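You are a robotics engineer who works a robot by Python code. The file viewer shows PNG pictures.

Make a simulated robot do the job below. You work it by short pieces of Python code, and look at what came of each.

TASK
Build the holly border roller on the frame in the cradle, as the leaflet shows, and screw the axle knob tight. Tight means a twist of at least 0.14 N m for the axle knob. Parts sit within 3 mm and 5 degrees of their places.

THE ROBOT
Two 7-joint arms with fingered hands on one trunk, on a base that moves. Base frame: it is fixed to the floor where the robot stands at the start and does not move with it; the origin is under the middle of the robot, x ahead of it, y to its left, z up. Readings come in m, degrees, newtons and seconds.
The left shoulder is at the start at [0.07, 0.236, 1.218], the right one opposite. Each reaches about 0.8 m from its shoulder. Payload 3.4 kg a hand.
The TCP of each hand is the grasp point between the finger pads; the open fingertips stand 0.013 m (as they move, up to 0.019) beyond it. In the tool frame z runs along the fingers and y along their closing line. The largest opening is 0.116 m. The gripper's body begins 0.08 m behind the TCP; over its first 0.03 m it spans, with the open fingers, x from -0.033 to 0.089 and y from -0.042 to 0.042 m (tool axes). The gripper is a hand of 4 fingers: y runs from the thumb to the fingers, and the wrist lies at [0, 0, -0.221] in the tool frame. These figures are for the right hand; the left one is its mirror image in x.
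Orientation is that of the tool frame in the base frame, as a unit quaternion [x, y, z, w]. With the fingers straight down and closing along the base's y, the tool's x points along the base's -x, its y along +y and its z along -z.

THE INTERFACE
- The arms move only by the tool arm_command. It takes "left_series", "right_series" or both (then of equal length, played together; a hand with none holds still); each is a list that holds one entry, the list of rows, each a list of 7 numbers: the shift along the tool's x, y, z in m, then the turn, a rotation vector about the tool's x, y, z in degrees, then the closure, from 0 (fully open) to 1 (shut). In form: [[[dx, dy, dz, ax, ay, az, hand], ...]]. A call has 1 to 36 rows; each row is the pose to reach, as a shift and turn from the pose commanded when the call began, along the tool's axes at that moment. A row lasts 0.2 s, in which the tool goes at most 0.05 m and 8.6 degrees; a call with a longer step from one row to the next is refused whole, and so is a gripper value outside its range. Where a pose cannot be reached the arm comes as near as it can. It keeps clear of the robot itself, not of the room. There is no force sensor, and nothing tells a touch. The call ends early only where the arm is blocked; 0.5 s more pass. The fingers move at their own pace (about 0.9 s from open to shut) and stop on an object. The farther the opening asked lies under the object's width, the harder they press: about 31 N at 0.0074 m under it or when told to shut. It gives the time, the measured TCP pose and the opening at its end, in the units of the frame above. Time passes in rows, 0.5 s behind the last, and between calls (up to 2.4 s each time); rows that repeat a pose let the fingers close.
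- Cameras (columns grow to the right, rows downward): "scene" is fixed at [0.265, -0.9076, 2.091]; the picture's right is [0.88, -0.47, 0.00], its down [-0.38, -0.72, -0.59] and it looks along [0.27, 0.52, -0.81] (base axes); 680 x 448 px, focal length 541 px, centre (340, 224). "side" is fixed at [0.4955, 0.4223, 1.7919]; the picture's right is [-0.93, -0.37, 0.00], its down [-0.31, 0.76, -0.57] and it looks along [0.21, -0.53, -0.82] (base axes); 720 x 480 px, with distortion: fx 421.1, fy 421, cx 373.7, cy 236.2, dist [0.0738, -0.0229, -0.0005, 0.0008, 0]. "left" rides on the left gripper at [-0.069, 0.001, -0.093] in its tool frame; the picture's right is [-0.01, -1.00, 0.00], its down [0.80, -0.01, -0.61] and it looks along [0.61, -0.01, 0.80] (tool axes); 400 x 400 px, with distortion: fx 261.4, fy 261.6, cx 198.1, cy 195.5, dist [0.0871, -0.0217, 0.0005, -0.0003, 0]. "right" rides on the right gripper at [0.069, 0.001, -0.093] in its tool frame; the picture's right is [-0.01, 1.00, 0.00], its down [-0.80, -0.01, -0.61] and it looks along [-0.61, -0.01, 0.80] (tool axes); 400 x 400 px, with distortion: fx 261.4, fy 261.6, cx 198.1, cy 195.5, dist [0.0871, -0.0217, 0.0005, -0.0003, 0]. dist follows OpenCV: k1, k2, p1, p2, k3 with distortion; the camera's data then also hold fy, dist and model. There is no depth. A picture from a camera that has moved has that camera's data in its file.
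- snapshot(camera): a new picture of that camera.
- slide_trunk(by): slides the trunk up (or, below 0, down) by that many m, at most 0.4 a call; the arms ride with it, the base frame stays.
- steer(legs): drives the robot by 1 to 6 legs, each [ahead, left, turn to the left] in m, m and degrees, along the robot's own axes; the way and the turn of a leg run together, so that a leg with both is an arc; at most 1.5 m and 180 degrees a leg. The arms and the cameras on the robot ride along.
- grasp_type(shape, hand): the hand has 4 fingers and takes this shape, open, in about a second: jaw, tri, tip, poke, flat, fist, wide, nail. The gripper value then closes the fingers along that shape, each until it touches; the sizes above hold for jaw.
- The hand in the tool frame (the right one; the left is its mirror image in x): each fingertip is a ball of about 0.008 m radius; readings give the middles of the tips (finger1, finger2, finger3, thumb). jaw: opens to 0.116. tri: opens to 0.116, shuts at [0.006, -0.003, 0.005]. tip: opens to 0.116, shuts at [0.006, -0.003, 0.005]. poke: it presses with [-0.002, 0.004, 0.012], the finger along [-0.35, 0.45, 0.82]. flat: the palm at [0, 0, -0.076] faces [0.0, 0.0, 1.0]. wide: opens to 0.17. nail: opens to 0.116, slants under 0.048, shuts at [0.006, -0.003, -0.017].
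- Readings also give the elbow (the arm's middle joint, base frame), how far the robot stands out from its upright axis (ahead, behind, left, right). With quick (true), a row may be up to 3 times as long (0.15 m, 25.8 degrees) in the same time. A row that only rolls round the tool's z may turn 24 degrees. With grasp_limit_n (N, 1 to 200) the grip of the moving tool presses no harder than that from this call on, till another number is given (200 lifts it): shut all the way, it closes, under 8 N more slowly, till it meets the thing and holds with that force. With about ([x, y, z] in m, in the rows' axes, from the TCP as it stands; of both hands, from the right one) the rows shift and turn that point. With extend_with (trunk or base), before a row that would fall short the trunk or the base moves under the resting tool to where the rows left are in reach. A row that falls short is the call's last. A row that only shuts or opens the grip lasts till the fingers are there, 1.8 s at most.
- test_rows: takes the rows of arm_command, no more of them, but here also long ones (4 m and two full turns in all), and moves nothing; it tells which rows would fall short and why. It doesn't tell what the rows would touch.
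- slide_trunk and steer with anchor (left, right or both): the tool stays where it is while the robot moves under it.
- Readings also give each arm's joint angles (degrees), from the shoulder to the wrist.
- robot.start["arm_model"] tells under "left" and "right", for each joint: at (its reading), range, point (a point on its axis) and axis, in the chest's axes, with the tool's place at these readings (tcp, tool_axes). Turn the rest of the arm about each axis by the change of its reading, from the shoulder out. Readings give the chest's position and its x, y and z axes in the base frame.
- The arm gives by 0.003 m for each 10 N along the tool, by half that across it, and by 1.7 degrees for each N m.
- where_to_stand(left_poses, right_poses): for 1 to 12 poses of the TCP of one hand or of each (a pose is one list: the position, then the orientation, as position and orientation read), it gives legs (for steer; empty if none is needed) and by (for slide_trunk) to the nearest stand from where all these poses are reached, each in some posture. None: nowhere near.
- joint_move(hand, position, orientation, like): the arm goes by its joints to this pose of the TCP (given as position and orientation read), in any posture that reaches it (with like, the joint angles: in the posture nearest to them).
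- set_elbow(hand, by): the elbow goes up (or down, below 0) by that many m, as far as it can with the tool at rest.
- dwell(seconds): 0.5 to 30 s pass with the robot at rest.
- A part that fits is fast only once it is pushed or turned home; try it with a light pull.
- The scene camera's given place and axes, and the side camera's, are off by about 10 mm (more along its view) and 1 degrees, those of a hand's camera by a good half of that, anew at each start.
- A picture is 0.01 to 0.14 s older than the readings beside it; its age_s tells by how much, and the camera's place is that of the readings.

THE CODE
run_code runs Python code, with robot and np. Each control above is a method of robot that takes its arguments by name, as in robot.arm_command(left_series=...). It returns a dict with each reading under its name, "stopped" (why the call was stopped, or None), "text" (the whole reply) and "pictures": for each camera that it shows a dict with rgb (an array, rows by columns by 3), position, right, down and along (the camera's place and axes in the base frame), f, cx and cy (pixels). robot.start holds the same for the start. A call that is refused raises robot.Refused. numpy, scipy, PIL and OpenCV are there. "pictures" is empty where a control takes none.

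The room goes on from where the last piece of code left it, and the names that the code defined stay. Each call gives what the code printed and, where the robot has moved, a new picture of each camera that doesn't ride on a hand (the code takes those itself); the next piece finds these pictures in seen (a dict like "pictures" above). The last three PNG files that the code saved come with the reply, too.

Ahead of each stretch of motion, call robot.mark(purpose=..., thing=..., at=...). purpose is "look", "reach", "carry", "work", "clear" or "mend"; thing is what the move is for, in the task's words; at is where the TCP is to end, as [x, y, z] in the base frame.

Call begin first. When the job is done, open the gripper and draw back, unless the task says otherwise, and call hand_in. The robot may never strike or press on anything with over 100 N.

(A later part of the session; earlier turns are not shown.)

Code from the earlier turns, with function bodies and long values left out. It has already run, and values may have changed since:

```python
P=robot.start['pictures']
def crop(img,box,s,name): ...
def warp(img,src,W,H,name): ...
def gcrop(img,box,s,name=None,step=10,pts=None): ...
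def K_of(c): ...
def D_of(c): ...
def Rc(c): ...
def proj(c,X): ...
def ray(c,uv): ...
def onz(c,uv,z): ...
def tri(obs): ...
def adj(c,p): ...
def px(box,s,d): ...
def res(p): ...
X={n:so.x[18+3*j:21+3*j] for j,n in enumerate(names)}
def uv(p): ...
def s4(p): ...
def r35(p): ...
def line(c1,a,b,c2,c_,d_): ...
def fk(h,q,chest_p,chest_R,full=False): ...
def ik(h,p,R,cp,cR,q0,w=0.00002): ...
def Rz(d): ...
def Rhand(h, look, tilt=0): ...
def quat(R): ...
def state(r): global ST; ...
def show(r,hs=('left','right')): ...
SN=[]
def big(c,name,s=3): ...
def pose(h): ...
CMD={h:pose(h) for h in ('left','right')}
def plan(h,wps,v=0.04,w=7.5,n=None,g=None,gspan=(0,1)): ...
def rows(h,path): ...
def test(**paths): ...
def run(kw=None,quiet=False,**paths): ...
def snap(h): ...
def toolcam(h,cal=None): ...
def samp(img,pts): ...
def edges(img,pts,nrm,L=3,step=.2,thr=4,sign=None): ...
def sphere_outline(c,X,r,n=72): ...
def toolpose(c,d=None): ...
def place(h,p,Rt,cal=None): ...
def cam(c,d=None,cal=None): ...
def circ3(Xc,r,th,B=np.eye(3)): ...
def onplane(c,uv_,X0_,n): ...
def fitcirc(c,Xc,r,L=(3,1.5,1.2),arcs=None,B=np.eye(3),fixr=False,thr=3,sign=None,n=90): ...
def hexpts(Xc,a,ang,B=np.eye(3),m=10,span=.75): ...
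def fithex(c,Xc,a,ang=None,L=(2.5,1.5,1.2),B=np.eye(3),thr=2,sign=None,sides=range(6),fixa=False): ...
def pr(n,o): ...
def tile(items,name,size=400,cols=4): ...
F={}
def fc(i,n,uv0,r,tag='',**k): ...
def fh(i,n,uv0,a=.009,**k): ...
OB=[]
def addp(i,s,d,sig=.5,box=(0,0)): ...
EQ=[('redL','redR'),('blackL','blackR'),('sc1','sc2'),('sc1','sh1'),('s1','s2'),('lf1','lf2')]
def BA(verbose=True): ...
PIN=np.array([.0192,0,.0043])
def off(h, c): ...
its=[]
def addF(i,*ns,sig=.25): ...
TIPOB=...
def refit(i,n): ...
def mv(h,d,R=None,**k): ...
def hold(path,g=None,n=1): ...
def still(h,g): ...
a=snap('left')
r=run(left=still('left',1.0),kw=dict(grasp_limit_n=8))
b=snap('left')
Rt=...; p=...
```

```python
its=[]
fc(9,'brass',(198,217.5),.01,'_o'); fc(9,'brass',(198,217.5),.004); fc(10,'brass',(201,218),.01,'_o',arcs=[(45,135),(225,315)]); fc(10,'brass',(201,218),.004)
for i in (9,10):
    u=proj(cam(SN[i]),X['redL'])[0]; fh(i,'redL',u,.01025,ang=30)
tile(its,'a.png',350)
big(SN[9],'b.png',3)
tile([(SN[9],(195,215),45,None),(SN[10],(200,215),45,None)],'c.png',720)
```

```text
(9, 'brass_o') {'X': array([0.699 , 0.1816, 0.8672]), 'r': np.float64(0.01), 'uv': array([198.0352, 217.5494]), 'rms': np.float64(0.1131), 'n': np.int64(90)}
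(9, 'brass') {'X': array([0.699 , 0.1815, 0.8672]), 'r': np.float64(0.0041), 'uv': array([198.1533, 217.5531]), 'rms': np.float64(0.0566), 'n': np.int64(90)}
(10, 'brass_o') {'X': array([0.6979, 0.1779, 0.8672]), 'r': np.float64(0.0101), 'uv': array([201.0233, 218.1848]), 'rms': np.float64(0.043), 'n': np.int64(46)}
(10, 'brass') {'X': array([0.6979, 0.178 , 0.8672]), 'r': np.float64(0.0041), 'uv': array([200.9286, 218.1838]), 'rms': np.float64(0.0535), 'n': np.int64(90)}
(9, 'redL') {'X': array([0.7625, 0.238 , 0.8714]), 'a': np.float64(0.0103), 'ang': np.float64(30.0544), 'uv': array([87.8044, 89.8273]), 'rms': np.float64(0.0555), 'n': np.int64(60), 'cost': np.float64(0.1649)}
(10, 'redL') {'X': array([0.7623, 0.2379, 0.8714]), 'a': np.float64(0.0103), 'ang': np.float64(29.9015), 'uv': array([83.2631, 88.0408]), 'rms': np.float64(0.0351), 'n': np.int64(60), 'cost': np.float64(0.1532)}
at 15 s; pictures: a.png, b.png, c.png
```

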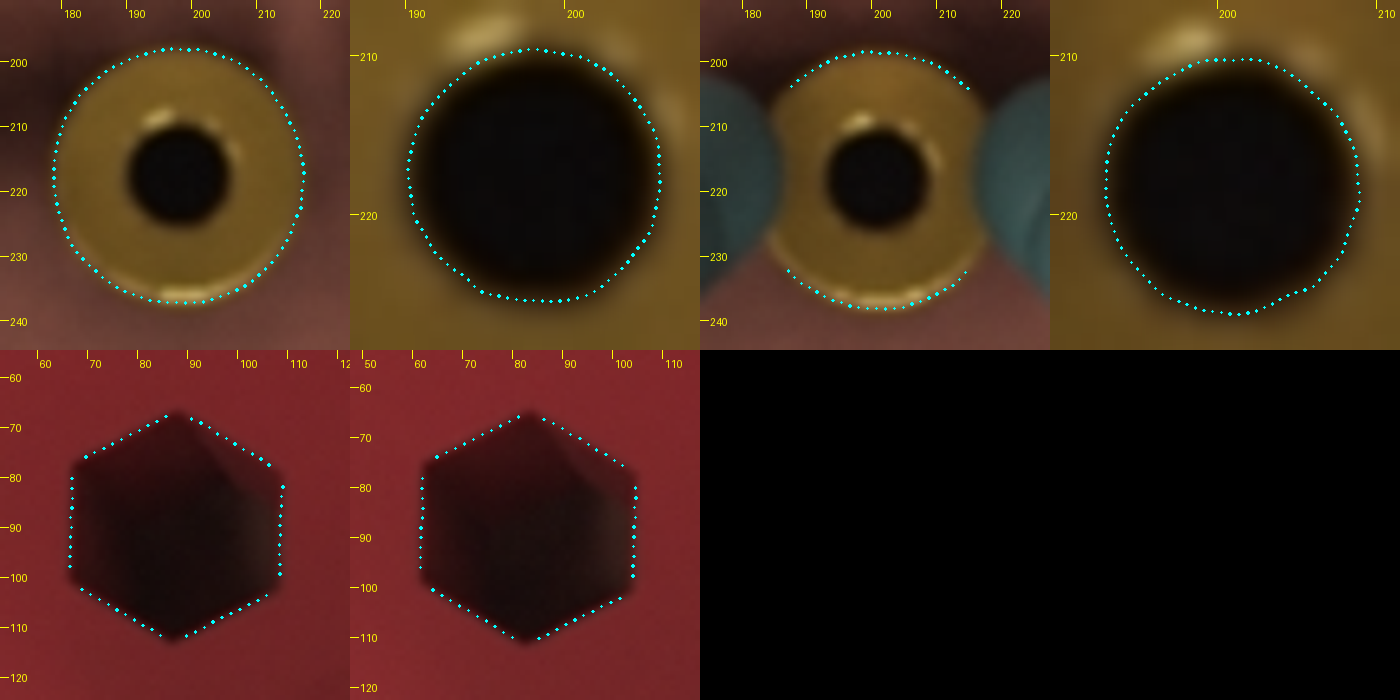

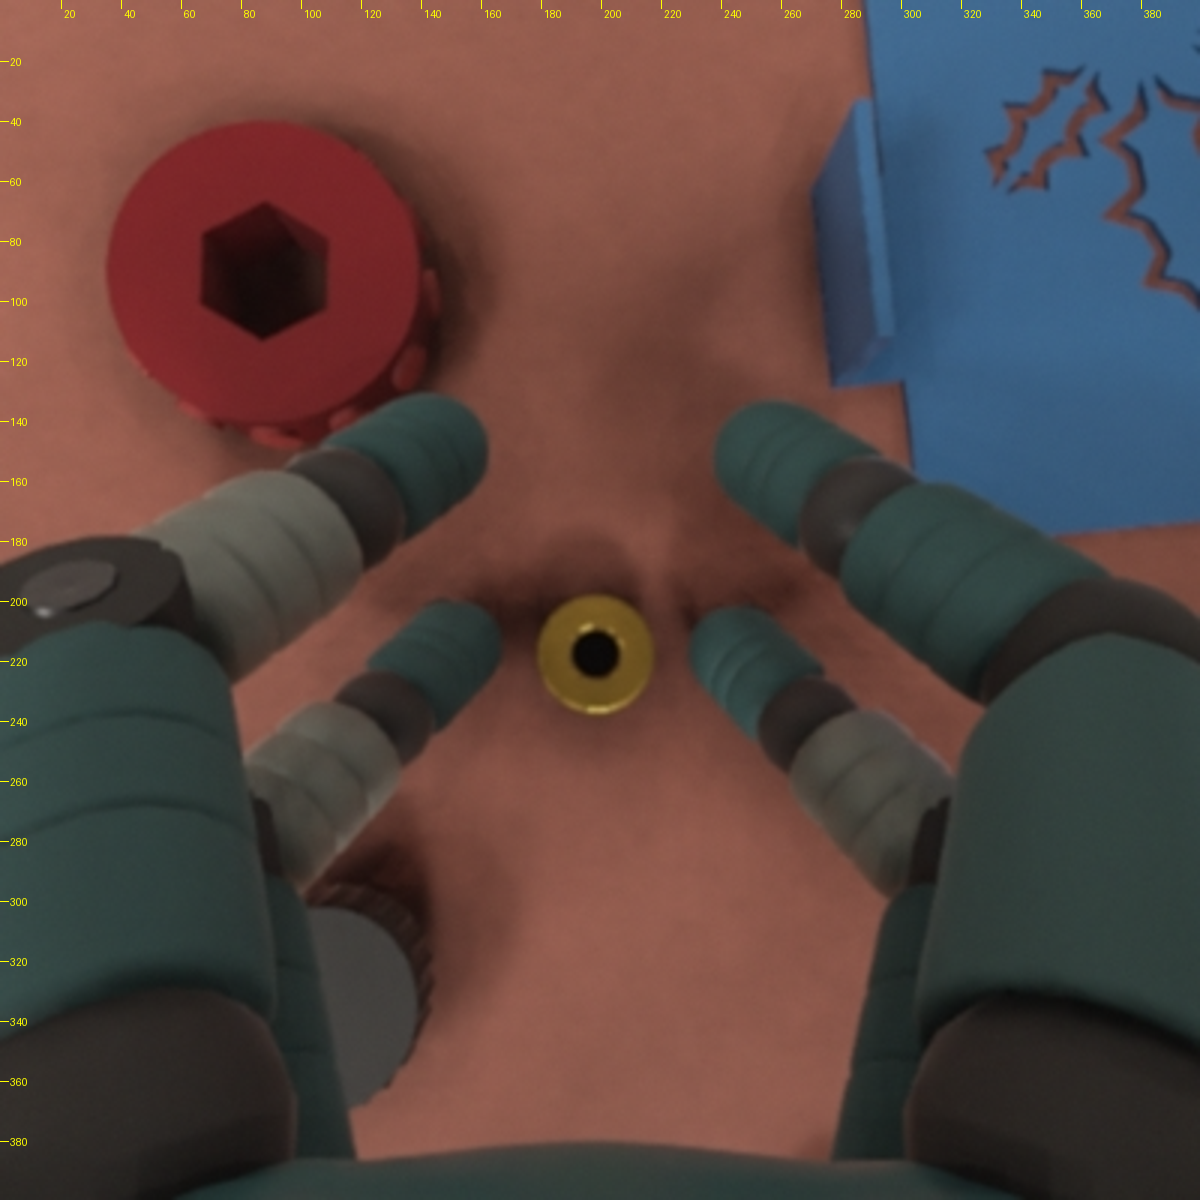

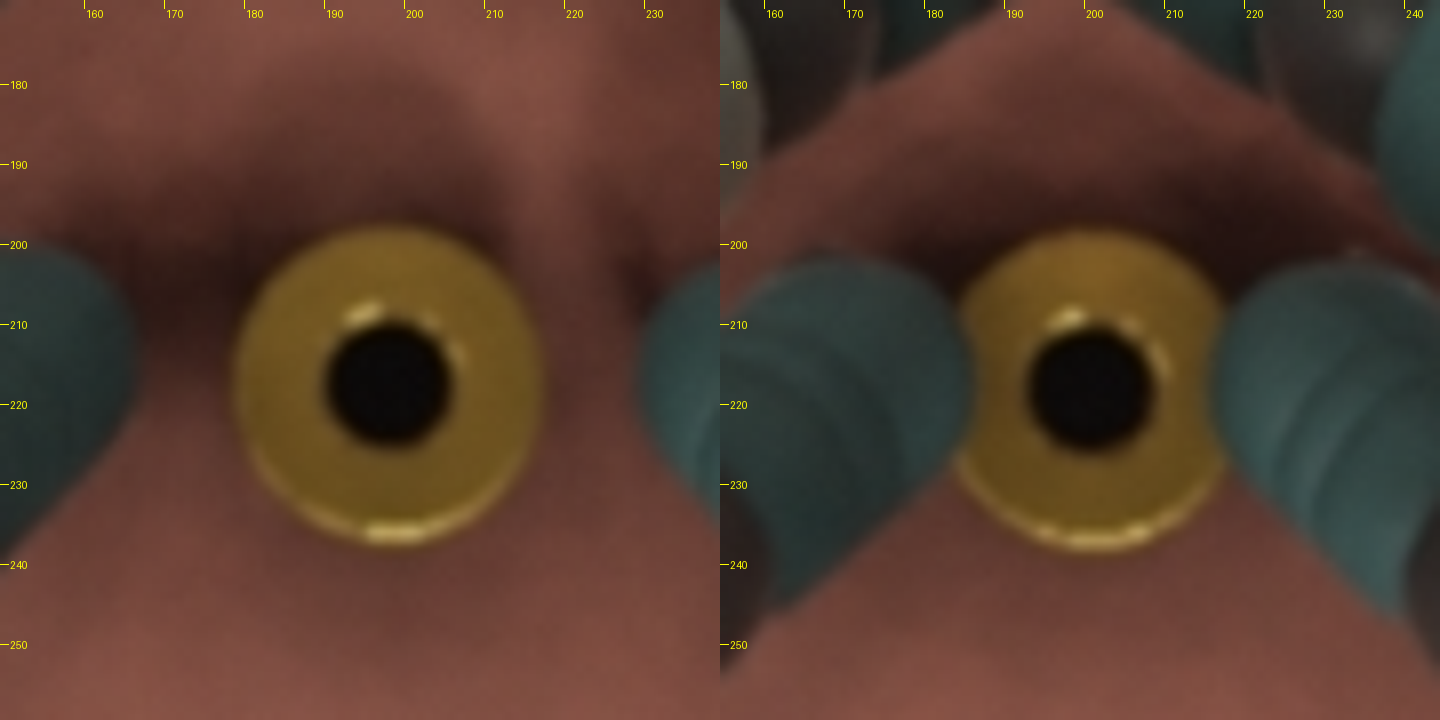

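```python
robot.mark(purpose='carry',thing='brass spacer',at=[0.665,-0.139,0.9])
r=run(left=mv('left',[0,0,0.02],n=4)); print(r['left_fingertips'])
a=snap('left')
tile([(SN[10],(200,215),45,None),(a,(200,215),45,None)],'c.png',720)
big(a,'b.png',2)
```

```text
left rows 4 err mm [-2.9  2.   0.8] deg [0.07 0.16 0.15]
t 16.2 stopped None base [0.2583, -0.1785, -6.5] chest [0.2581, -0.1795, 1.2181]
left [0.7107, 0.1828, 0.9021] [-0.001, 0.934, 0.001, 0.357] 0.0043 [82.2, 106.2, -116.6, 131.6, -155.5, 36.0, -23.8] elbow [0.3318, 0.3192, 1.2111]
[[-0.0186, 0.0072, 0.0046], [0.0191, 0.0138, 0.0036], [0.0178, -0.0155, 0.0024], [-0.0195, -0.0055, 0.004]]
at 16 s; pictures: scene, side, c.png, b.png
```

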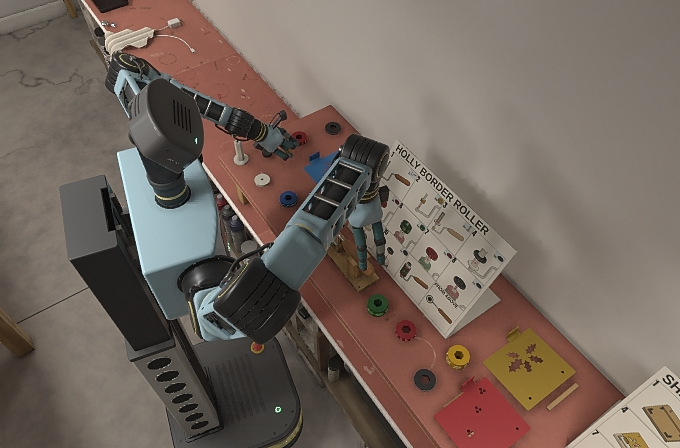

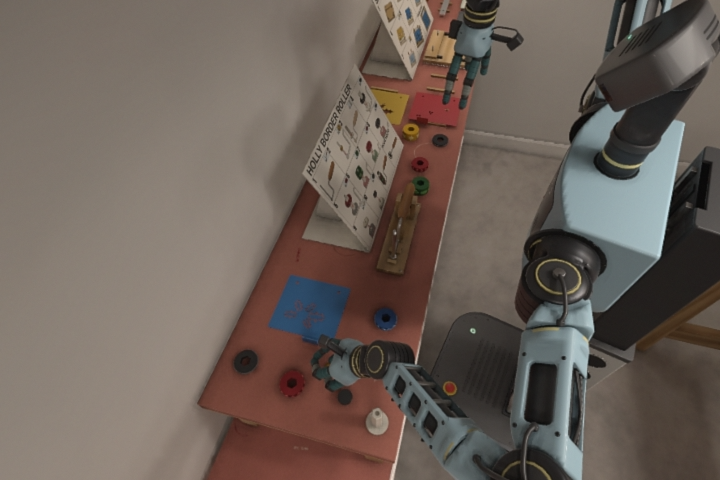

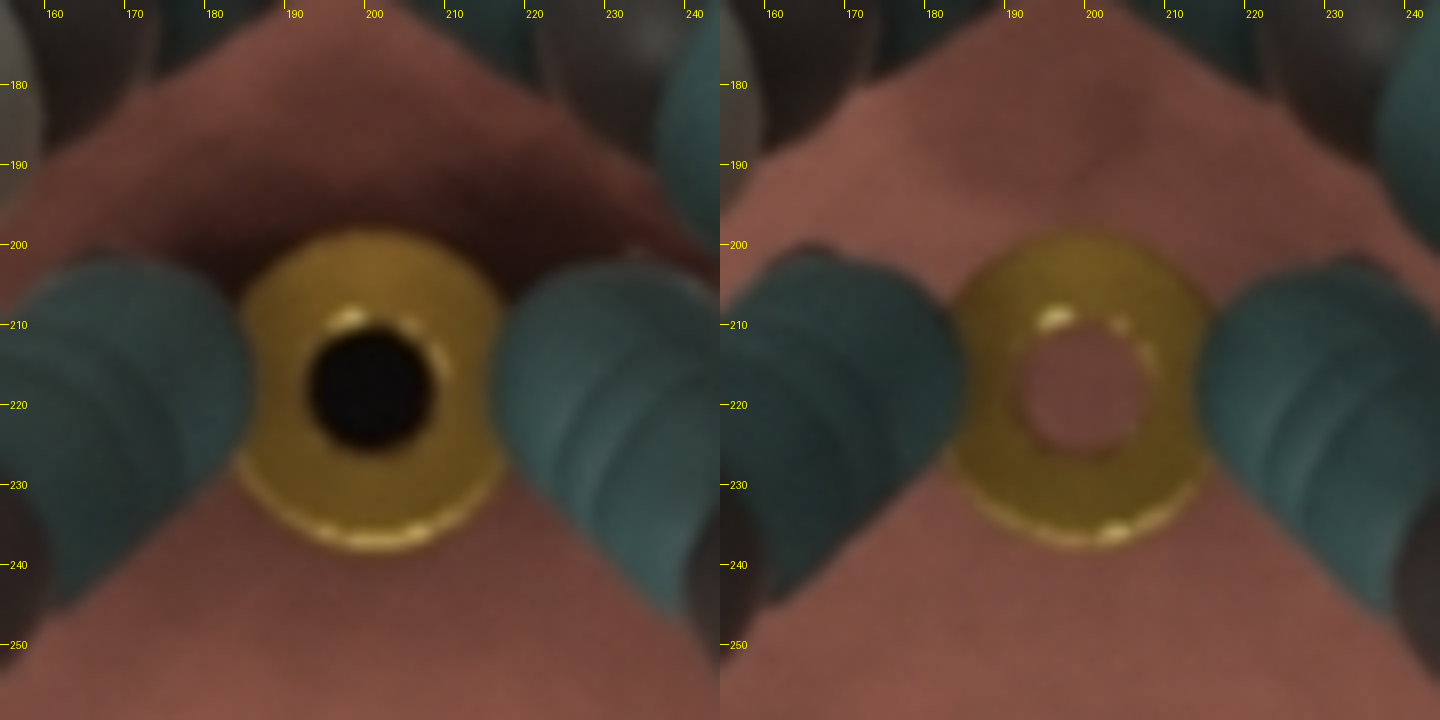

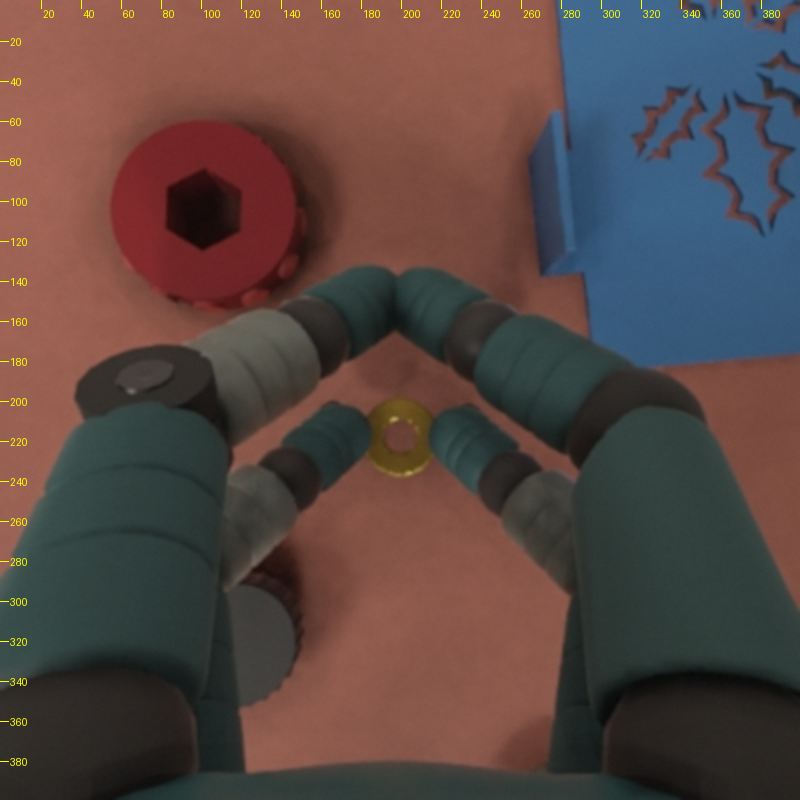

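```python
def chest(): return np.array(ST['chest position']),np.array(ST['chest axes']).T
def simpath(h,path,every=1):
    cp,cR=chest(); q=np.array(ST[h+'_joint angles'])
    for i,(p,R,g) in enumerate(path):
        q,e=ik(h,p,R,cp,cR,q)
        if i%every==0 or i==len(path)-1:
            pts=fk(h,q,cp,cR,True)[2]; print(i,q.round(0),round(e,4),'elbow',pts[3].round(3),'wrist',pts[5].round(3))
def wp(h,pt,look,tilt=0,tp=np.zeros(3),o=np.zeros(3)):
    R=Rhand(h,look,tilt); return (np.array(pt,float)-R@tp-o,R)
oL=np.array([-.001,.001,0])
tx,ty,tz=X['tip']
for look in (70,90,110):
    pth=plan('left',[wp('left',[.70,.165,.95],175,42,PIN,oL),wp('left',[.68,0.0,1.02],look+35,42,PIN,oL),wp('left',[tx,ty+.03,1.03],look,42,PIN,oL)])
    full=pth+[(wp('left',[tx,ty,z],look,42,PIN,oL)+(1,)) for z in (1.02,.98,.94,.9)]
    print(look,len(pth)); simpath('left',full,3); test(left=full)
```

```text
70 17
0 [  84.  107. -113.  133. -148.   38.  -31.] 0.0 elbow [0.325 0.321 1.213] wrist [0.565 0.18  1.088]
3 [  89.  113. -104.  137. -115.   40.  -68.] 0.0 elbow [0.301 0.318 1.212] wrist [0.569 0.184 1.153]
6 [  94.  109. -102.  135.  -90.   44. -101.] 0.0 elbow [0.319 0.321 1.208] wrist [0.588 0.18  1.179]
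9 [  97.   99. -101.  131.  -73.   50. -122.] 0.0 elbow [0.367 0.322 1.21 ] wrist [0.621 0.155 1.195]
12 [  98.   85. -101.  125.  -62.   56. -138.] 0.0 elbow [0.435 0.31  1.22 ] wrist [0.664 0.109 1.204]
15 [  97.   66.  -99.  116.  -53.   62. -151.] 0.0 elbow [0.514 0.27  1.229] wrist [0.706 0.034 1.21 ]
18 [  92.   57. -103.  112.  -56.   55. -153.] 0.0 elbow [0.549 0.239 1.218] wrist [ 0.712 -0.011  1.161]
20 [  85.   53. -109.  107.  -57.   46. -161.] 0.0 elbow [0.559 0.227 1.193] wrist [ 0.712 -0.011  1.081]
every row is in reach
left fingertips at the last pose, as now bent (base frame): [[0.66, -0.168, 0.926], [0.677, -0.143, 0.902], [0.648, -0.133, 0.902], [0.649, -0.163, 0.927]]
90 15
0 [  83.  107. -114.  133. -149.   37.  -30.] 0.0 elbow [0.326 0.321 1.213] wrist [0.565 0.18  1.087]
3 [  89.  112. -103.  139. -118.   41.  -64.] 0.0 elbow [0.304 0.318 1.212] wrist [0.567 0.176 1.157]
6 [  93.  106. -100.  140.  -99.   44.  -85.] 0.0 elbow [0.333 0.322 1.21 ] wrist [0.581 0.145 1.188]
9 [  96.   94.  -99.  138.  -85.   47. -101.] 0.0 elbow [0.393 0.32  1.214] wrist [0.608 0.104 1.202]
12 [  96.   79.  -98.  131.  -72.   49. -119.] 0.0 elbow [0.462 0.3   1.222] wrist [0.646 0.057 1.209]
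15 [  94.   64.  -98.  125.  -70.   48. -122.] 0.0 elbow [0.521 0.264 1.225] wrist [ 0.666 -0.003  1.201]
18 [  84.   59. -110.  118.  -78.   33. -129.] 0.0 elbow [0.536 0.25  1.191] wrist [ 0.666 -0.003  1.081]
every row is in reach
left fingertips at the last pose, as now bent (base frame): [[0.67, -0.168, 0.926], [0.678, -0.138, 0.902], [0.647, -0.138, 0.902], [0.658, -0.167, 0.927]]
110 12
0 [  84.  107. -113.  133. -148.   37.  -31.] 0.0 elbow [0.325 0.321 1.213] wrist [0.565 0.182 1.088]
3 [  90.  110. -102.  143. -121.   45.  -57.] 0.0 elbow [0.315 0.32  1.211] wrist [0.564 0.15  1.168]
6 [ 115.   93. -118.  143. -108.   51.  -65.] 0.0132 elbow [0.398 0.319 1.21 ] wrist [0.588 0.08  1.204]
9 [ 120.   79. -123.  141.  -97.   42.  -78.] 0.0 elbow [0.453 0.302 1.241] wrist [0.599 0.037 1.209]
12 [ 117.   64. -122.  135.  -92.   35.  -83.] 0.0 elbow [0.511 0.266 1.268] wrist [ 0.619 -0.011  1.201]
15 [  99.   57. -129.  128. -123.   22.  -67.] 0.0 elbow [0.543 0.245 1.227] wrist [ 0.619 -0.011  1.081]
left hand would fall short: row 5, 6, 7, 8, 9, 10 (row 5: joint 4 at its end (1 is at the shoulder); short by 0.035 m and 5.0 degrees; another posture of the arm reaches the last pose; with extend_with the robot looks for a place from which the rows are in reach)
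left fingertips at the last pose, as now bent (base frame): [[0.68, -0.163, 0.926], [0.677, -0.133, 0.902], [0.648, -0.143, 0.902], [0.668, -0.167, 0.927]]
at 16 s; pictures: scene, side
```

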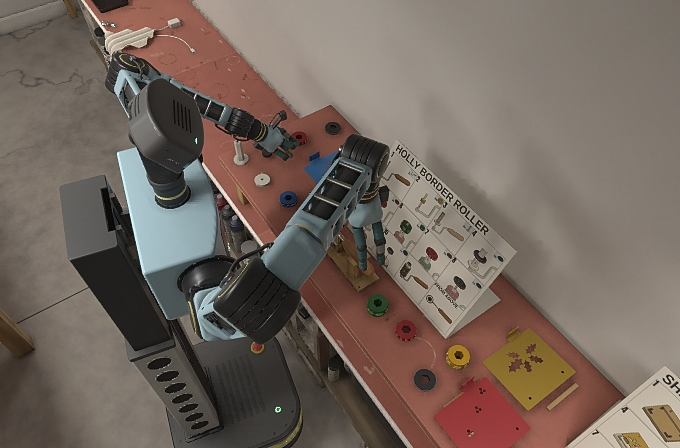

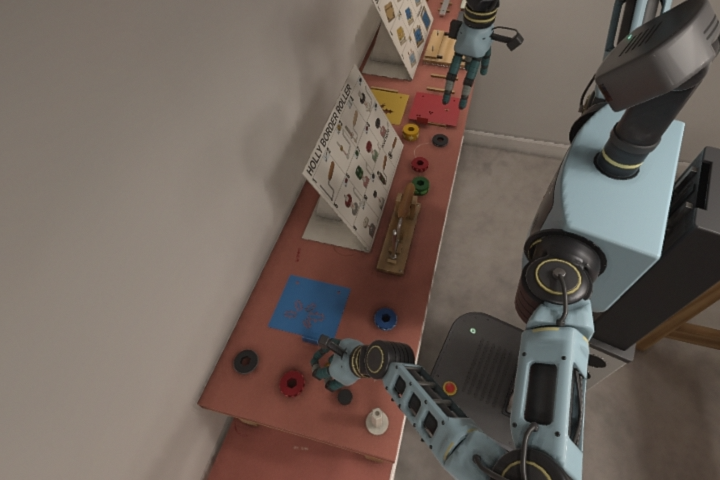

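```python
pth=plan('left',[wp('left',[.705,.165,.95],172,42,PIN,oL),wp('left',[.70,0.06,1.015],120,42,PIN,oL),wp('left',[tx+.005,ty+.105,1.03],88,42,PIN,oL)])
t=robot.test_rows(left_series=[rows('left',pth)])['text']; print(t)
if t.startswith('every'):
    r=run(left=pth); print(r['left_fingertips']); a=snap('left'); big(a,'a.png',3); print(a['id'])
```

```text
every row is in reach
left fingertips at the last pose, as now bent (base frame): [[0.674, -0.063, 1.056], [0.683, -0.034, 1.032], [0.652, -0.032, 1.032], [0.662, -0.062, 1.057]]
left rows 14 err mm [-1.8 -0.2 -0.1] deg [ 0.31 -0.05 -0.15]
t 19.6 stopped None base [0.2583, -0.1786, -6.5] chest [0.26, -0.1813, 1.2165]
left [0.6685, -0.0463, 1.0459] [0.673, 0.648, -0.256, 0.247] 0.0 [83.7, 83.1, -84.4, 124.1, -58.8, 61.6, -143.1] elbow [0.445, 0.3058, 1.2134]
[[-0.0189, 0.0062, 0.005], [0.0185, 0.0062, 0.0032], [0.019, -0.0066, 0.0042], [-0.0195, -0.0055, 0.004]]
12
at 20 s; pictures: scene, side, a.png
```

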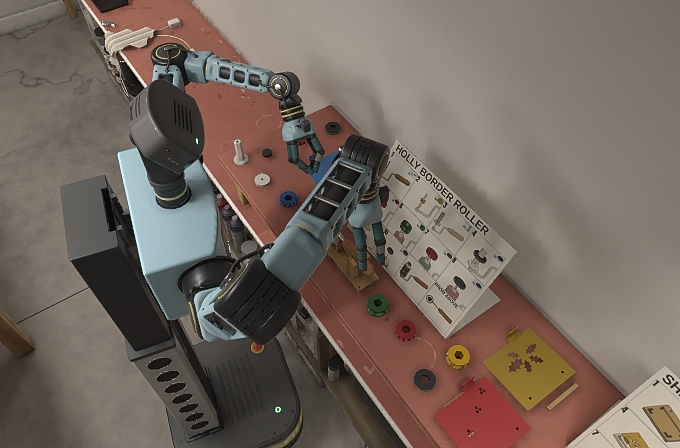

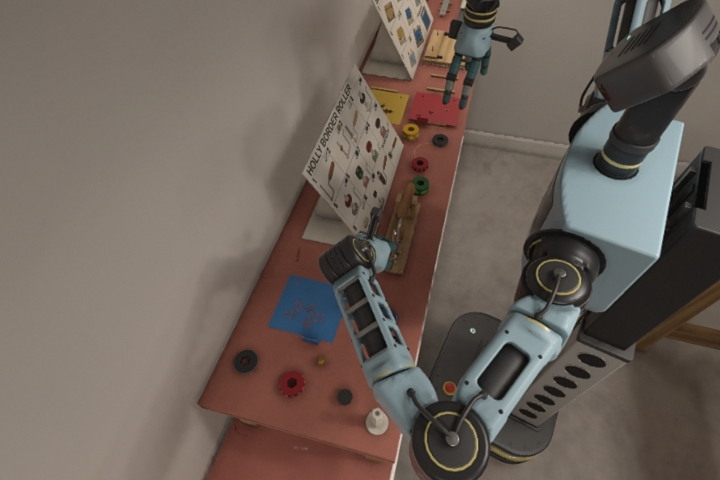

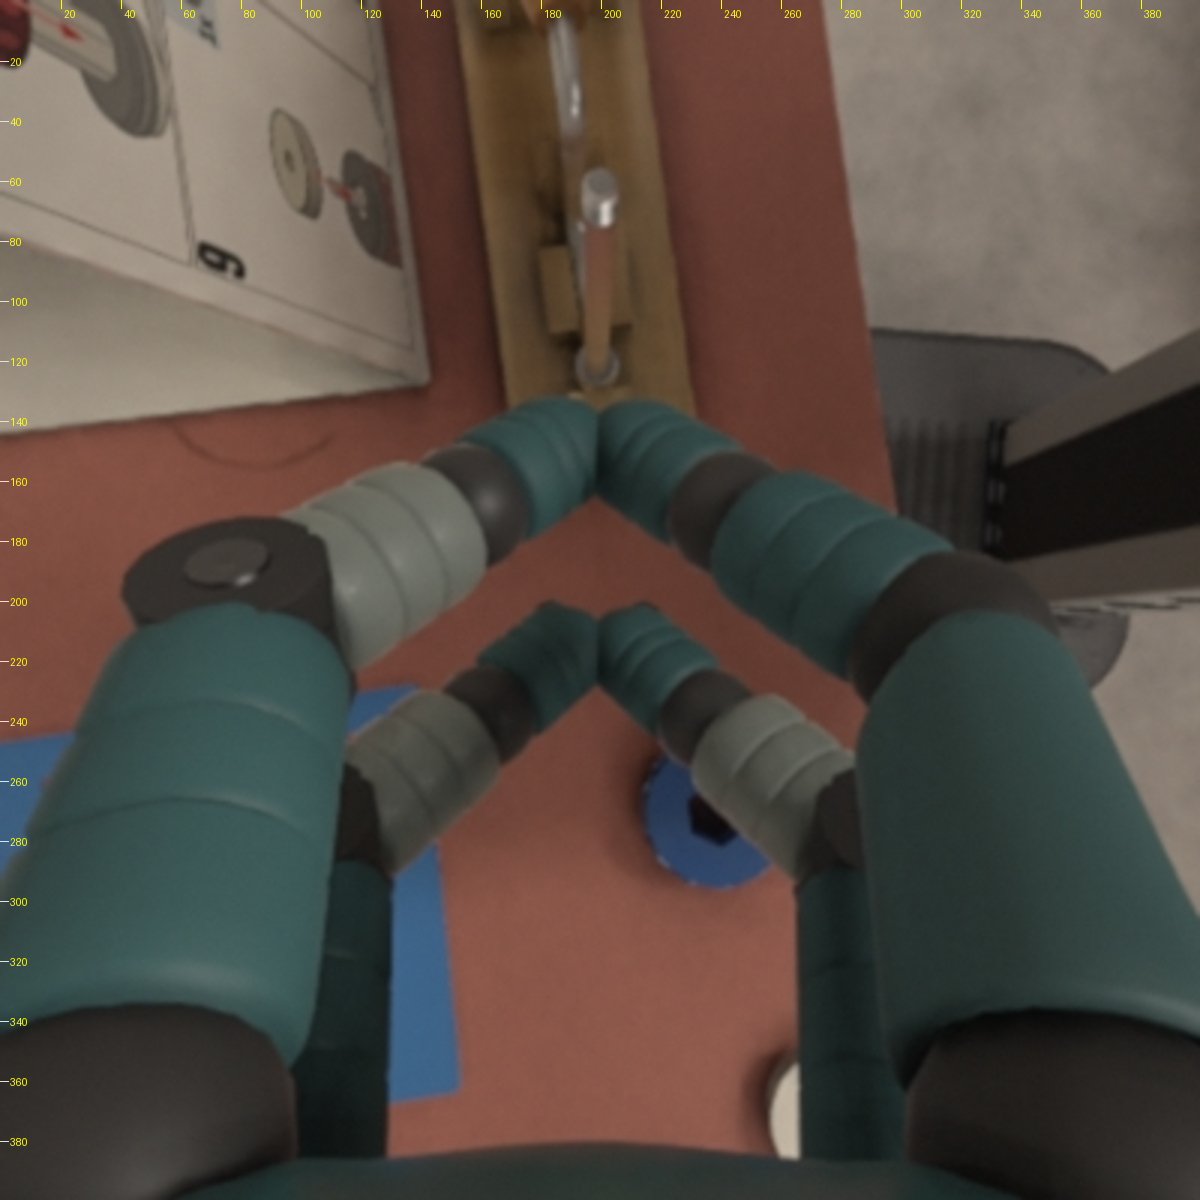

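```python
sd=dict(seen['side']); sd['h']='side'; sc=dict(seen['scene']); sc['h']='scene'
tile([(P['side'],(325,365),22,None),(sd,(325,365),22,None),(P['scene'],(295,155),22,None),(sc,(295,155),22,None)],'a.png',600,2)
print(onz(cam(sd),[(321.3,361)],0.867))
tile([(SN[12],(198,90),45,None)],'b.png',900)
```

```text
[[0.7231 0.1721 0.867 ]]
at 20 s; pictures: a.png, b.png
```

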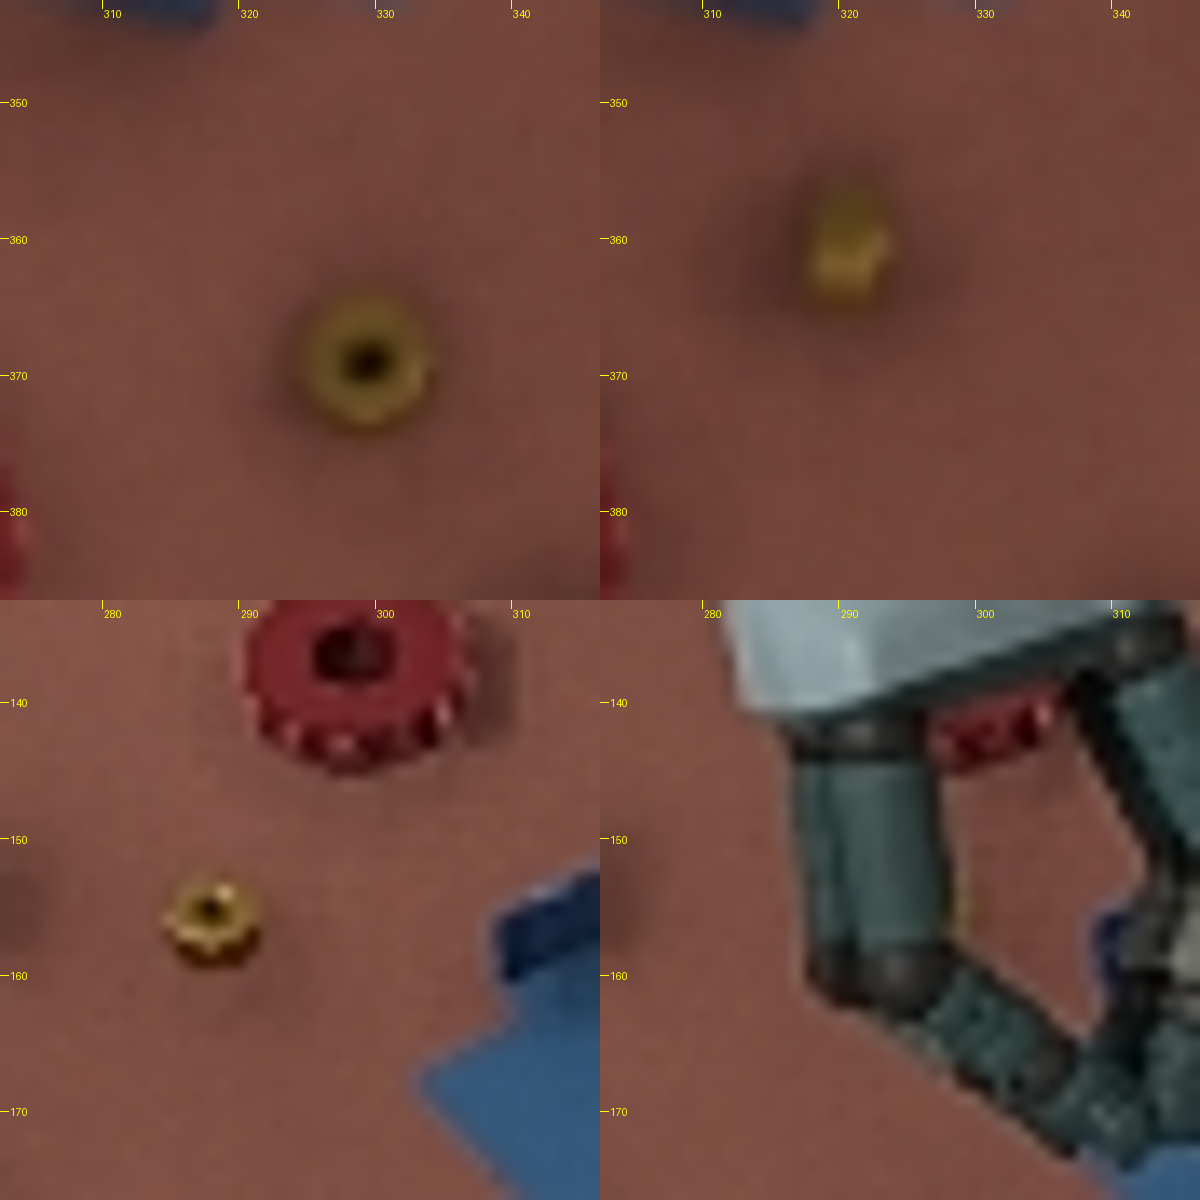

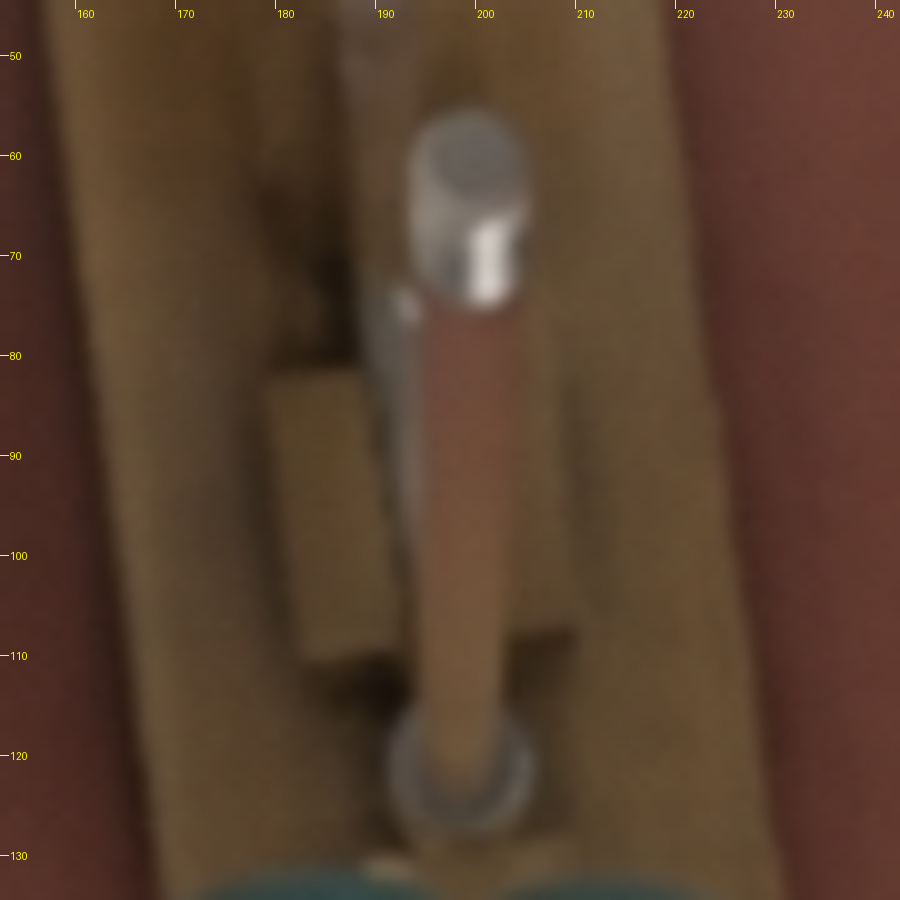

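```python
addF(9,'brass','redL')
addp(9,3,dict(k3=(1103,215),k4=(905,381)),.6)
OB=[o for o in OB if not(o[1]=='tip' and o[0] in(4,1,6,7))]+[(o[0],o[1],o[2],1.2) for o in OB if o[1]=='tip' and o[0] in(4,1,6,7)]
addp(12,10,dict(tip=(472,157)),.4,(153,45)); addp(12,3,dict(lf1=(429,385),sc1=(460,1089),sc3=(417,685)),.5); addp(4,2.5,dict(sc3=(316,166)),.5); addp(6,7,dict(sc3=(769,615)),.5,(220,110))
X['sc3']=tri([(cam(SN[o[0]]),o[2]) for o in OB if o[1]=='sc3']); EQ.append(('sc1','sc3'))
addp(12,10,dict(collar=(462,768)),.5,(153,45)); addp(4,2.5,dict(collar=(527,284)),.8); addp(3,3,dict(collar=(1131,209)),.8)
X['collar']=tri([(cam(SN[o[0]]),o[2]) for o in OB if o[1]=='collar'])
its=[]; fc(12,'blue',(238,270),.0255,arcs=[(130,300)]); addF(12,'blue',sig=.5)
BA()
print('tab top',tri([(cam(SN[9]),(886/3-.5,337/3-.5)),(cam(SN[5]),(230+645/5-450/5-.5,25+(615-450)/5-.5))]))
```

```text
(12, 'blue') {'X': array([0.6262, 0.0253, 0.8716]), 'r': np.float64(0.0252), 'uv': array([238.2672, 271.0421]), 'rms': np.float64(0.1439), 'n': np.int64(40)}
cost 24.968400134983867 156
left [-0.27 -0.57 -2.08] [-0.02 -0.07 -0.46] sd [0.56 0.59 0.85] [0.14 0.12 0.12]
right [ 1.48 -4.39  1.12] [-0.2  -0.    0.29] sd [0.94 0.96 1.05] [0.17 0.15 0.14]
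1 right [ 0.5 -0.1  0. ] [-0.01 -0.    0.  ] {}
3 right [ 0.1  0.2 -0. ] [ 0.01 -0.01 -0.01] {}
4 left [-0.1 -0.   0.1] [0.01 0.01 0.01] {}
5 left [0.5 0.  0.1] [-0.   -0.02  0.  ] {}
6 scene [  9.9   3.1 -17.7] [0.46 0.95 0.1 ] {}
7 side [-0.7 -4.3 -6.7] [0.21 0.19 0.76] {}
8 left [-0.4 -0.1 -0.4] [-0.    0.01  0.01] {}
9 left [ 0.  -0.1 -0. ] [0.01 0.   0.  ] {}
12 left [-0.3  0.2  0.2] [ 0.    0.01 -0.  ] {}
blackL [0.8819 0.2297 0.8668] [1.3 1.2 1.7]
blackR [ 0.6761 -0.6197  0.8668] [1.5 1.6 1.7]
blue [0.625  0.0255 0.8715] [0.6 0.6 1.3]
brass [0.699  0.1811 0.8671] [0.5 0.5 1.7]
cap [0.5869 0.1305 0.8668] [0.6 0.5 1.3]
collar [ 0.6648 -0.1395  0.8795] [0.7 0.8 1.7]
core [0.5639 0.2432 0.9381] [0.9 0.7 1.2]
green [ 0.675  -0.402   0.8855] [1.1 1.  1.7]
k1 [0.7614 0.0717 0.8588] [0.6 0.7 1.2]
k2 [0.7678 0.0829 0.859 ] [0.6 0.7 1.2]
k3 [0.7806 0.0898 0.859 ] [0.6 0.7 1.2]
k4 [0.7504 0.1249 0.8588] [0.5 0.6 1.1]
knob [0.6436 0.2233 0.8725] [0.7 0.6 1.6]
lf1 [ 0.7301 -0.1399  0.8622] [0.7 0.7 1.3]
lf2 [ 0.7788 -0.5572  0.8622] [1.6 1.5 1.3]
lt1 [ 0.8785 -0.1224  1.122 ] [1.3 1.1 1.4]
lt2 [ 0.9277 -0.5388  1.1226] [1.8 1.4 1.5]
redL [0.7627 0.2378 0.8712] [0.6 0.7 1.2]
redR [ 0.704  -0.4928  0.8712] [1.3 1.2 1.2]
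s1 [ 0.6354 -0.1106  0.8692] [0.8 0.8 1.3]
s2 [ 0.6602 -0.3329  0.8692] [1.1 1.  1.3]
sc1 [0.7202 0.1208 0.8589] [0.5 0.6 1.1]
sc2 [0.8792 0.1381 0.8589] [1.2 1.2 1.2]
sc3 [ 0.7364 -0.0229  0.859 ] [0.6 0.7 1.2]
sh1 [ 0.7593 -0.0022  0.859 ] [0.7 0.7 1.2]
tip [ 0.665  -0.1397  0.9923] [0.7 0.9 1.6]
yellow [ 0.7742 -0.6129  0.8852] [1.7 1.6 1.9]
tab top [0.7493 0.1367 0.8811]
at 20 s; pictures: none, as the robot has not moved
```

```python
PINN=np.array([-.019,0,.0045])
oL=np.array([-.002,.001,0])
pth=plan('left',[wp('left',[.71,.11,1.0],160,-5,PINN,oL),wp('left',[.7237,.172,.92],202,-30,PINN,oL)],g=0.70,gspan=(0,.5))
simpath('left',pth,3)
t=robot.test_rows(left_series=[rows('left',pth+[wp('left',[.7237,.172,.869],202,-30,PINN,oL)+(.7,)])])['text']; print(t)
if t.startswith('every'):
    robot.mark(purpose='mend',thing='brass spacer',at=[0.707,0.165,0.882])
    r=run(left=pth); print(r['left_fingertips']); a=snap('left'); big(a,'a.png',3); print(a['id'])
```

```text
0 [  84.   84.  -84.  124.  -60.   63. -140.] 0.0 elbow [0.442 0.306 1.213] wrist [0.672 0.106 1.215]
3 [  86.   87.  -83.  125.  -70.   71. -117.] 0.0 elbow [0.426 0.311 1.217] wrist [0.663 0.12  1.235]
6 [ 87.  86. -82. 123. -78.  80. -96.] 0.0 elbow [0.431 0.31  1.218] wrist [0.669 0.12  1.243]
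9 [ 87.  81. -83. 119. -85.  91. -78.] 0.0 elbow [0.453 0.302 1.216] wrist [0.691 0.114 1.237]
12 [ 85.  76. -85. 108. -86.  99. -64.] 0.0 elbow [0.478 0.291 1.211] wrist [0.732 0.122 1.217]
15 [ 81.  70. -87.  91. -80. 101. -56.] 0.0 elbow [0.5   0.278 1.2  ] wrist [0.782 0.166 1.174]
18 [ 77.  64. -88.  73. -74. 103. -52.] 0.0 elbow [0.521 0.262 1.184] wrist [0.815 0.207 1.125]
every row is in reach
left fingertips at the last pose, as now bent (base frame): [[0.72, 0.178, 0.87], [0.69, 0.165, 0.89], [0.695, 0.154, 0.89], [0.725, 0.168, 0.871]]
left rows 19 err mm [-3.6  1.1  0.1] deg [0.06 0.01 0.07]
t 24.1 stopped None base [0.2583, -0.1786, -6.5] chest [0.259, -0.1805, 1.2204]
left [0.7089, 0.1668, 0.9335] [-0.185, 0.948, -0.049, -0.254] 0.0344 [79.9, 65.4, -92.7, 75.4, -72.6, 100.9, -51.4] elbow [0.5165, 0.2682, 1.1951]
[[-0.0191, 0.0249, 0.0053], [0.0192, 0.0245, 0.0051], [0.0191, -0.0243, 0.0054], [-0.0188, -0.0264, 0.0052]]
13
at 24 s; pictures: scene, side, a.png
```

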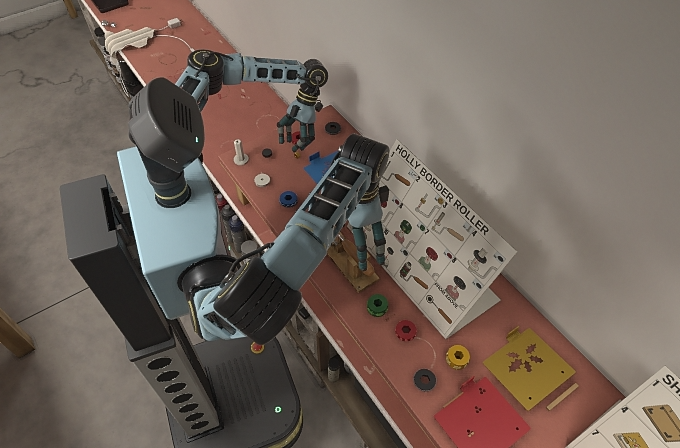

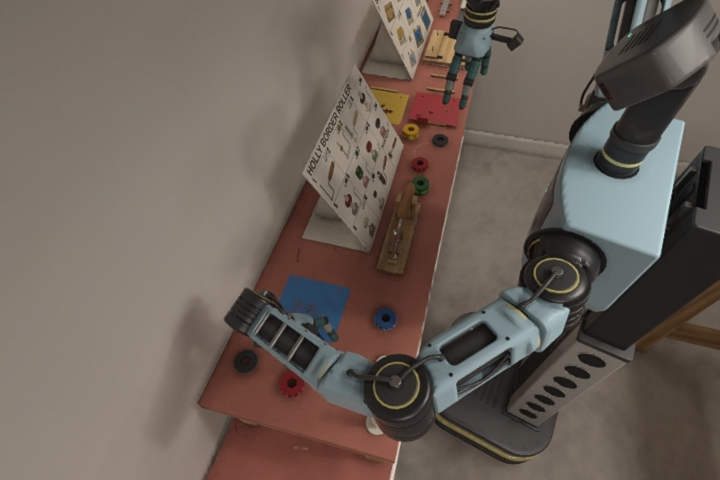

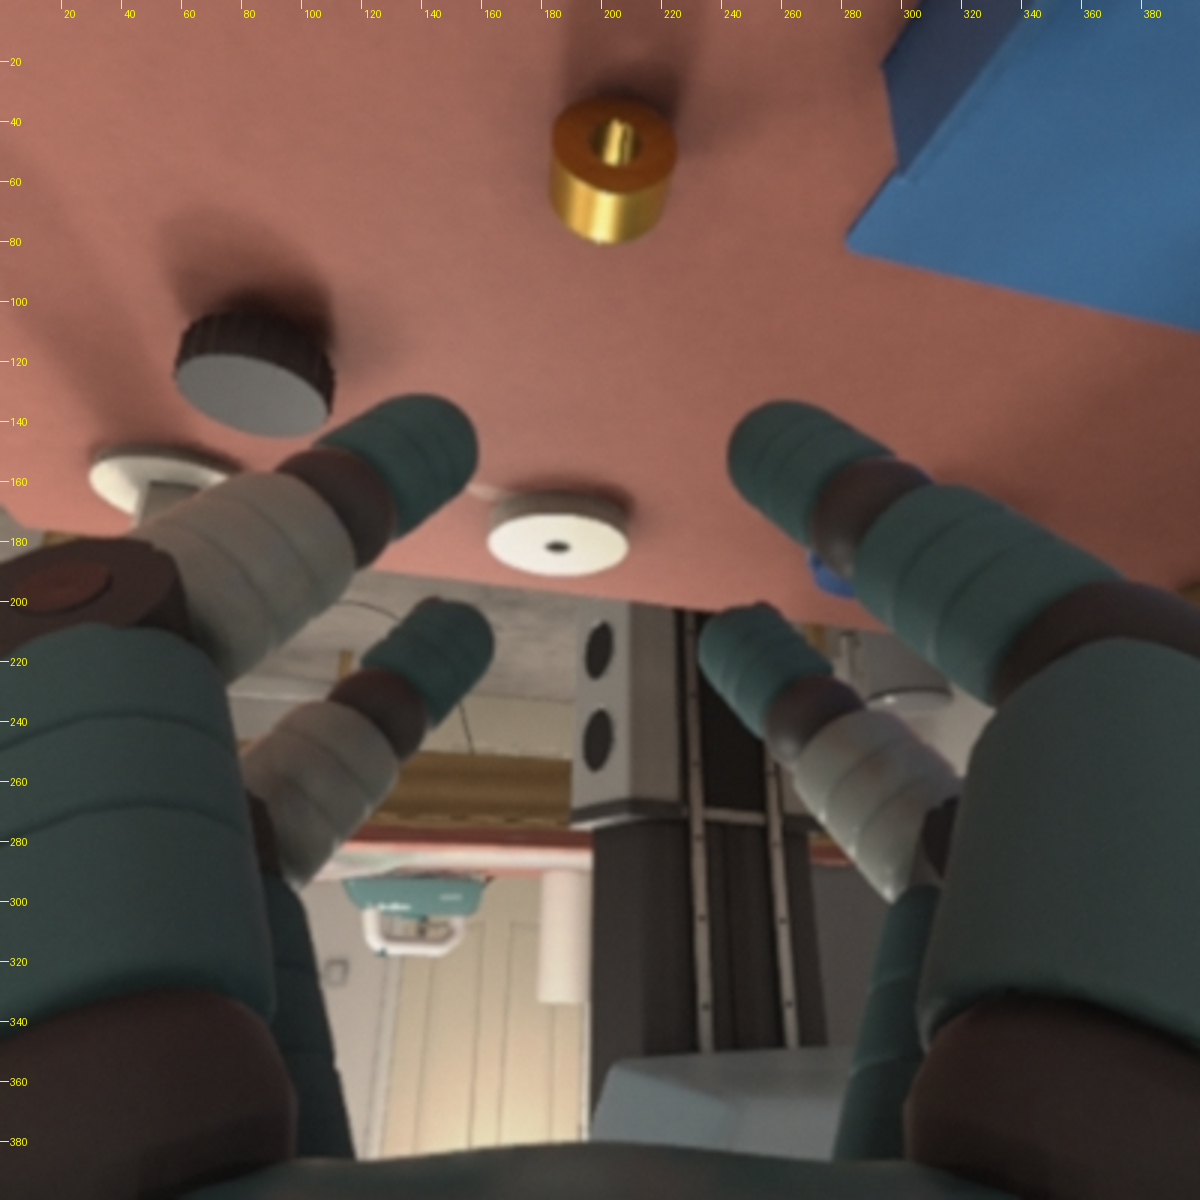

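```python
its=[]
fc(13,'cap',(185.3,181.7),.0235,'_o'); fc(13,'cap',(185.3,181.7),.004,L=(1.2,1)); fc(13,'knob',(84.5,131.5),.0155)
OB.append((13,'cap',F[(13,'cap_o')]['uv'],.25)); addF(13,'knob',sig=.35); addp(13,3,dict(sc1=(843,243)),.5)
BA(False)
for n in('cap','knob','brass','sc1','redL','tip','collar'): print(n,X[n])
tile(its+[(SN[13],(204,57),32,None)],'a.png',700,2)
```

```text
(13, 'cap_o') {'X': array([0.5844, 0.13  , 0.8668]), 'r': np.float64(0.0233), 'uv': array([185.5961, 181.9812]), 'rms': np.float64(0.0981), 'n': np.int64(90)}
(13, 'cap') {'X': array([0.5845, 0.1301, 0.8668]), 'r': np.float64(0.0037), 'uv': array([185.4788, 181.916 ]), 'rms': np.float64(0.0966), 'n': np.int64(90)}
(13, 'knob') {'X': array([0.6399, 0.2229, 0.8725]), 'r': np.float64(0.0153), 'uv': array([ 84.3478, 132.6822]), 'rms': np.float64(0.103), 'n': np.int64(84)}
cost 27.008070844199764 162
left [-0.09 -0.57 -2.82] [-0.08 -0.09 -0.48] sd [0.55 0.56 0.63] [0.13 0.12 0.11]
right [ 1.49 -4.37  0.95] [-0.22  0.03  0.31] sd [0.94 0.96 1.04] [0.16 0.15 0.13]
cap [0.5869 0.1305 0.868 ]
knob [0.6438 0.2228 0.8747]
brass [0.6988 0.181  0.8682]
sc1 [0.72   0.121  0.8598]
redL [0.7624 0.2377 0.872 ]
tip [ 0.6649 -0.1396  0.993 ]
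collar [ 0.6648 -0.1393  0.8802]
at 24 s; pictures: a.png
```

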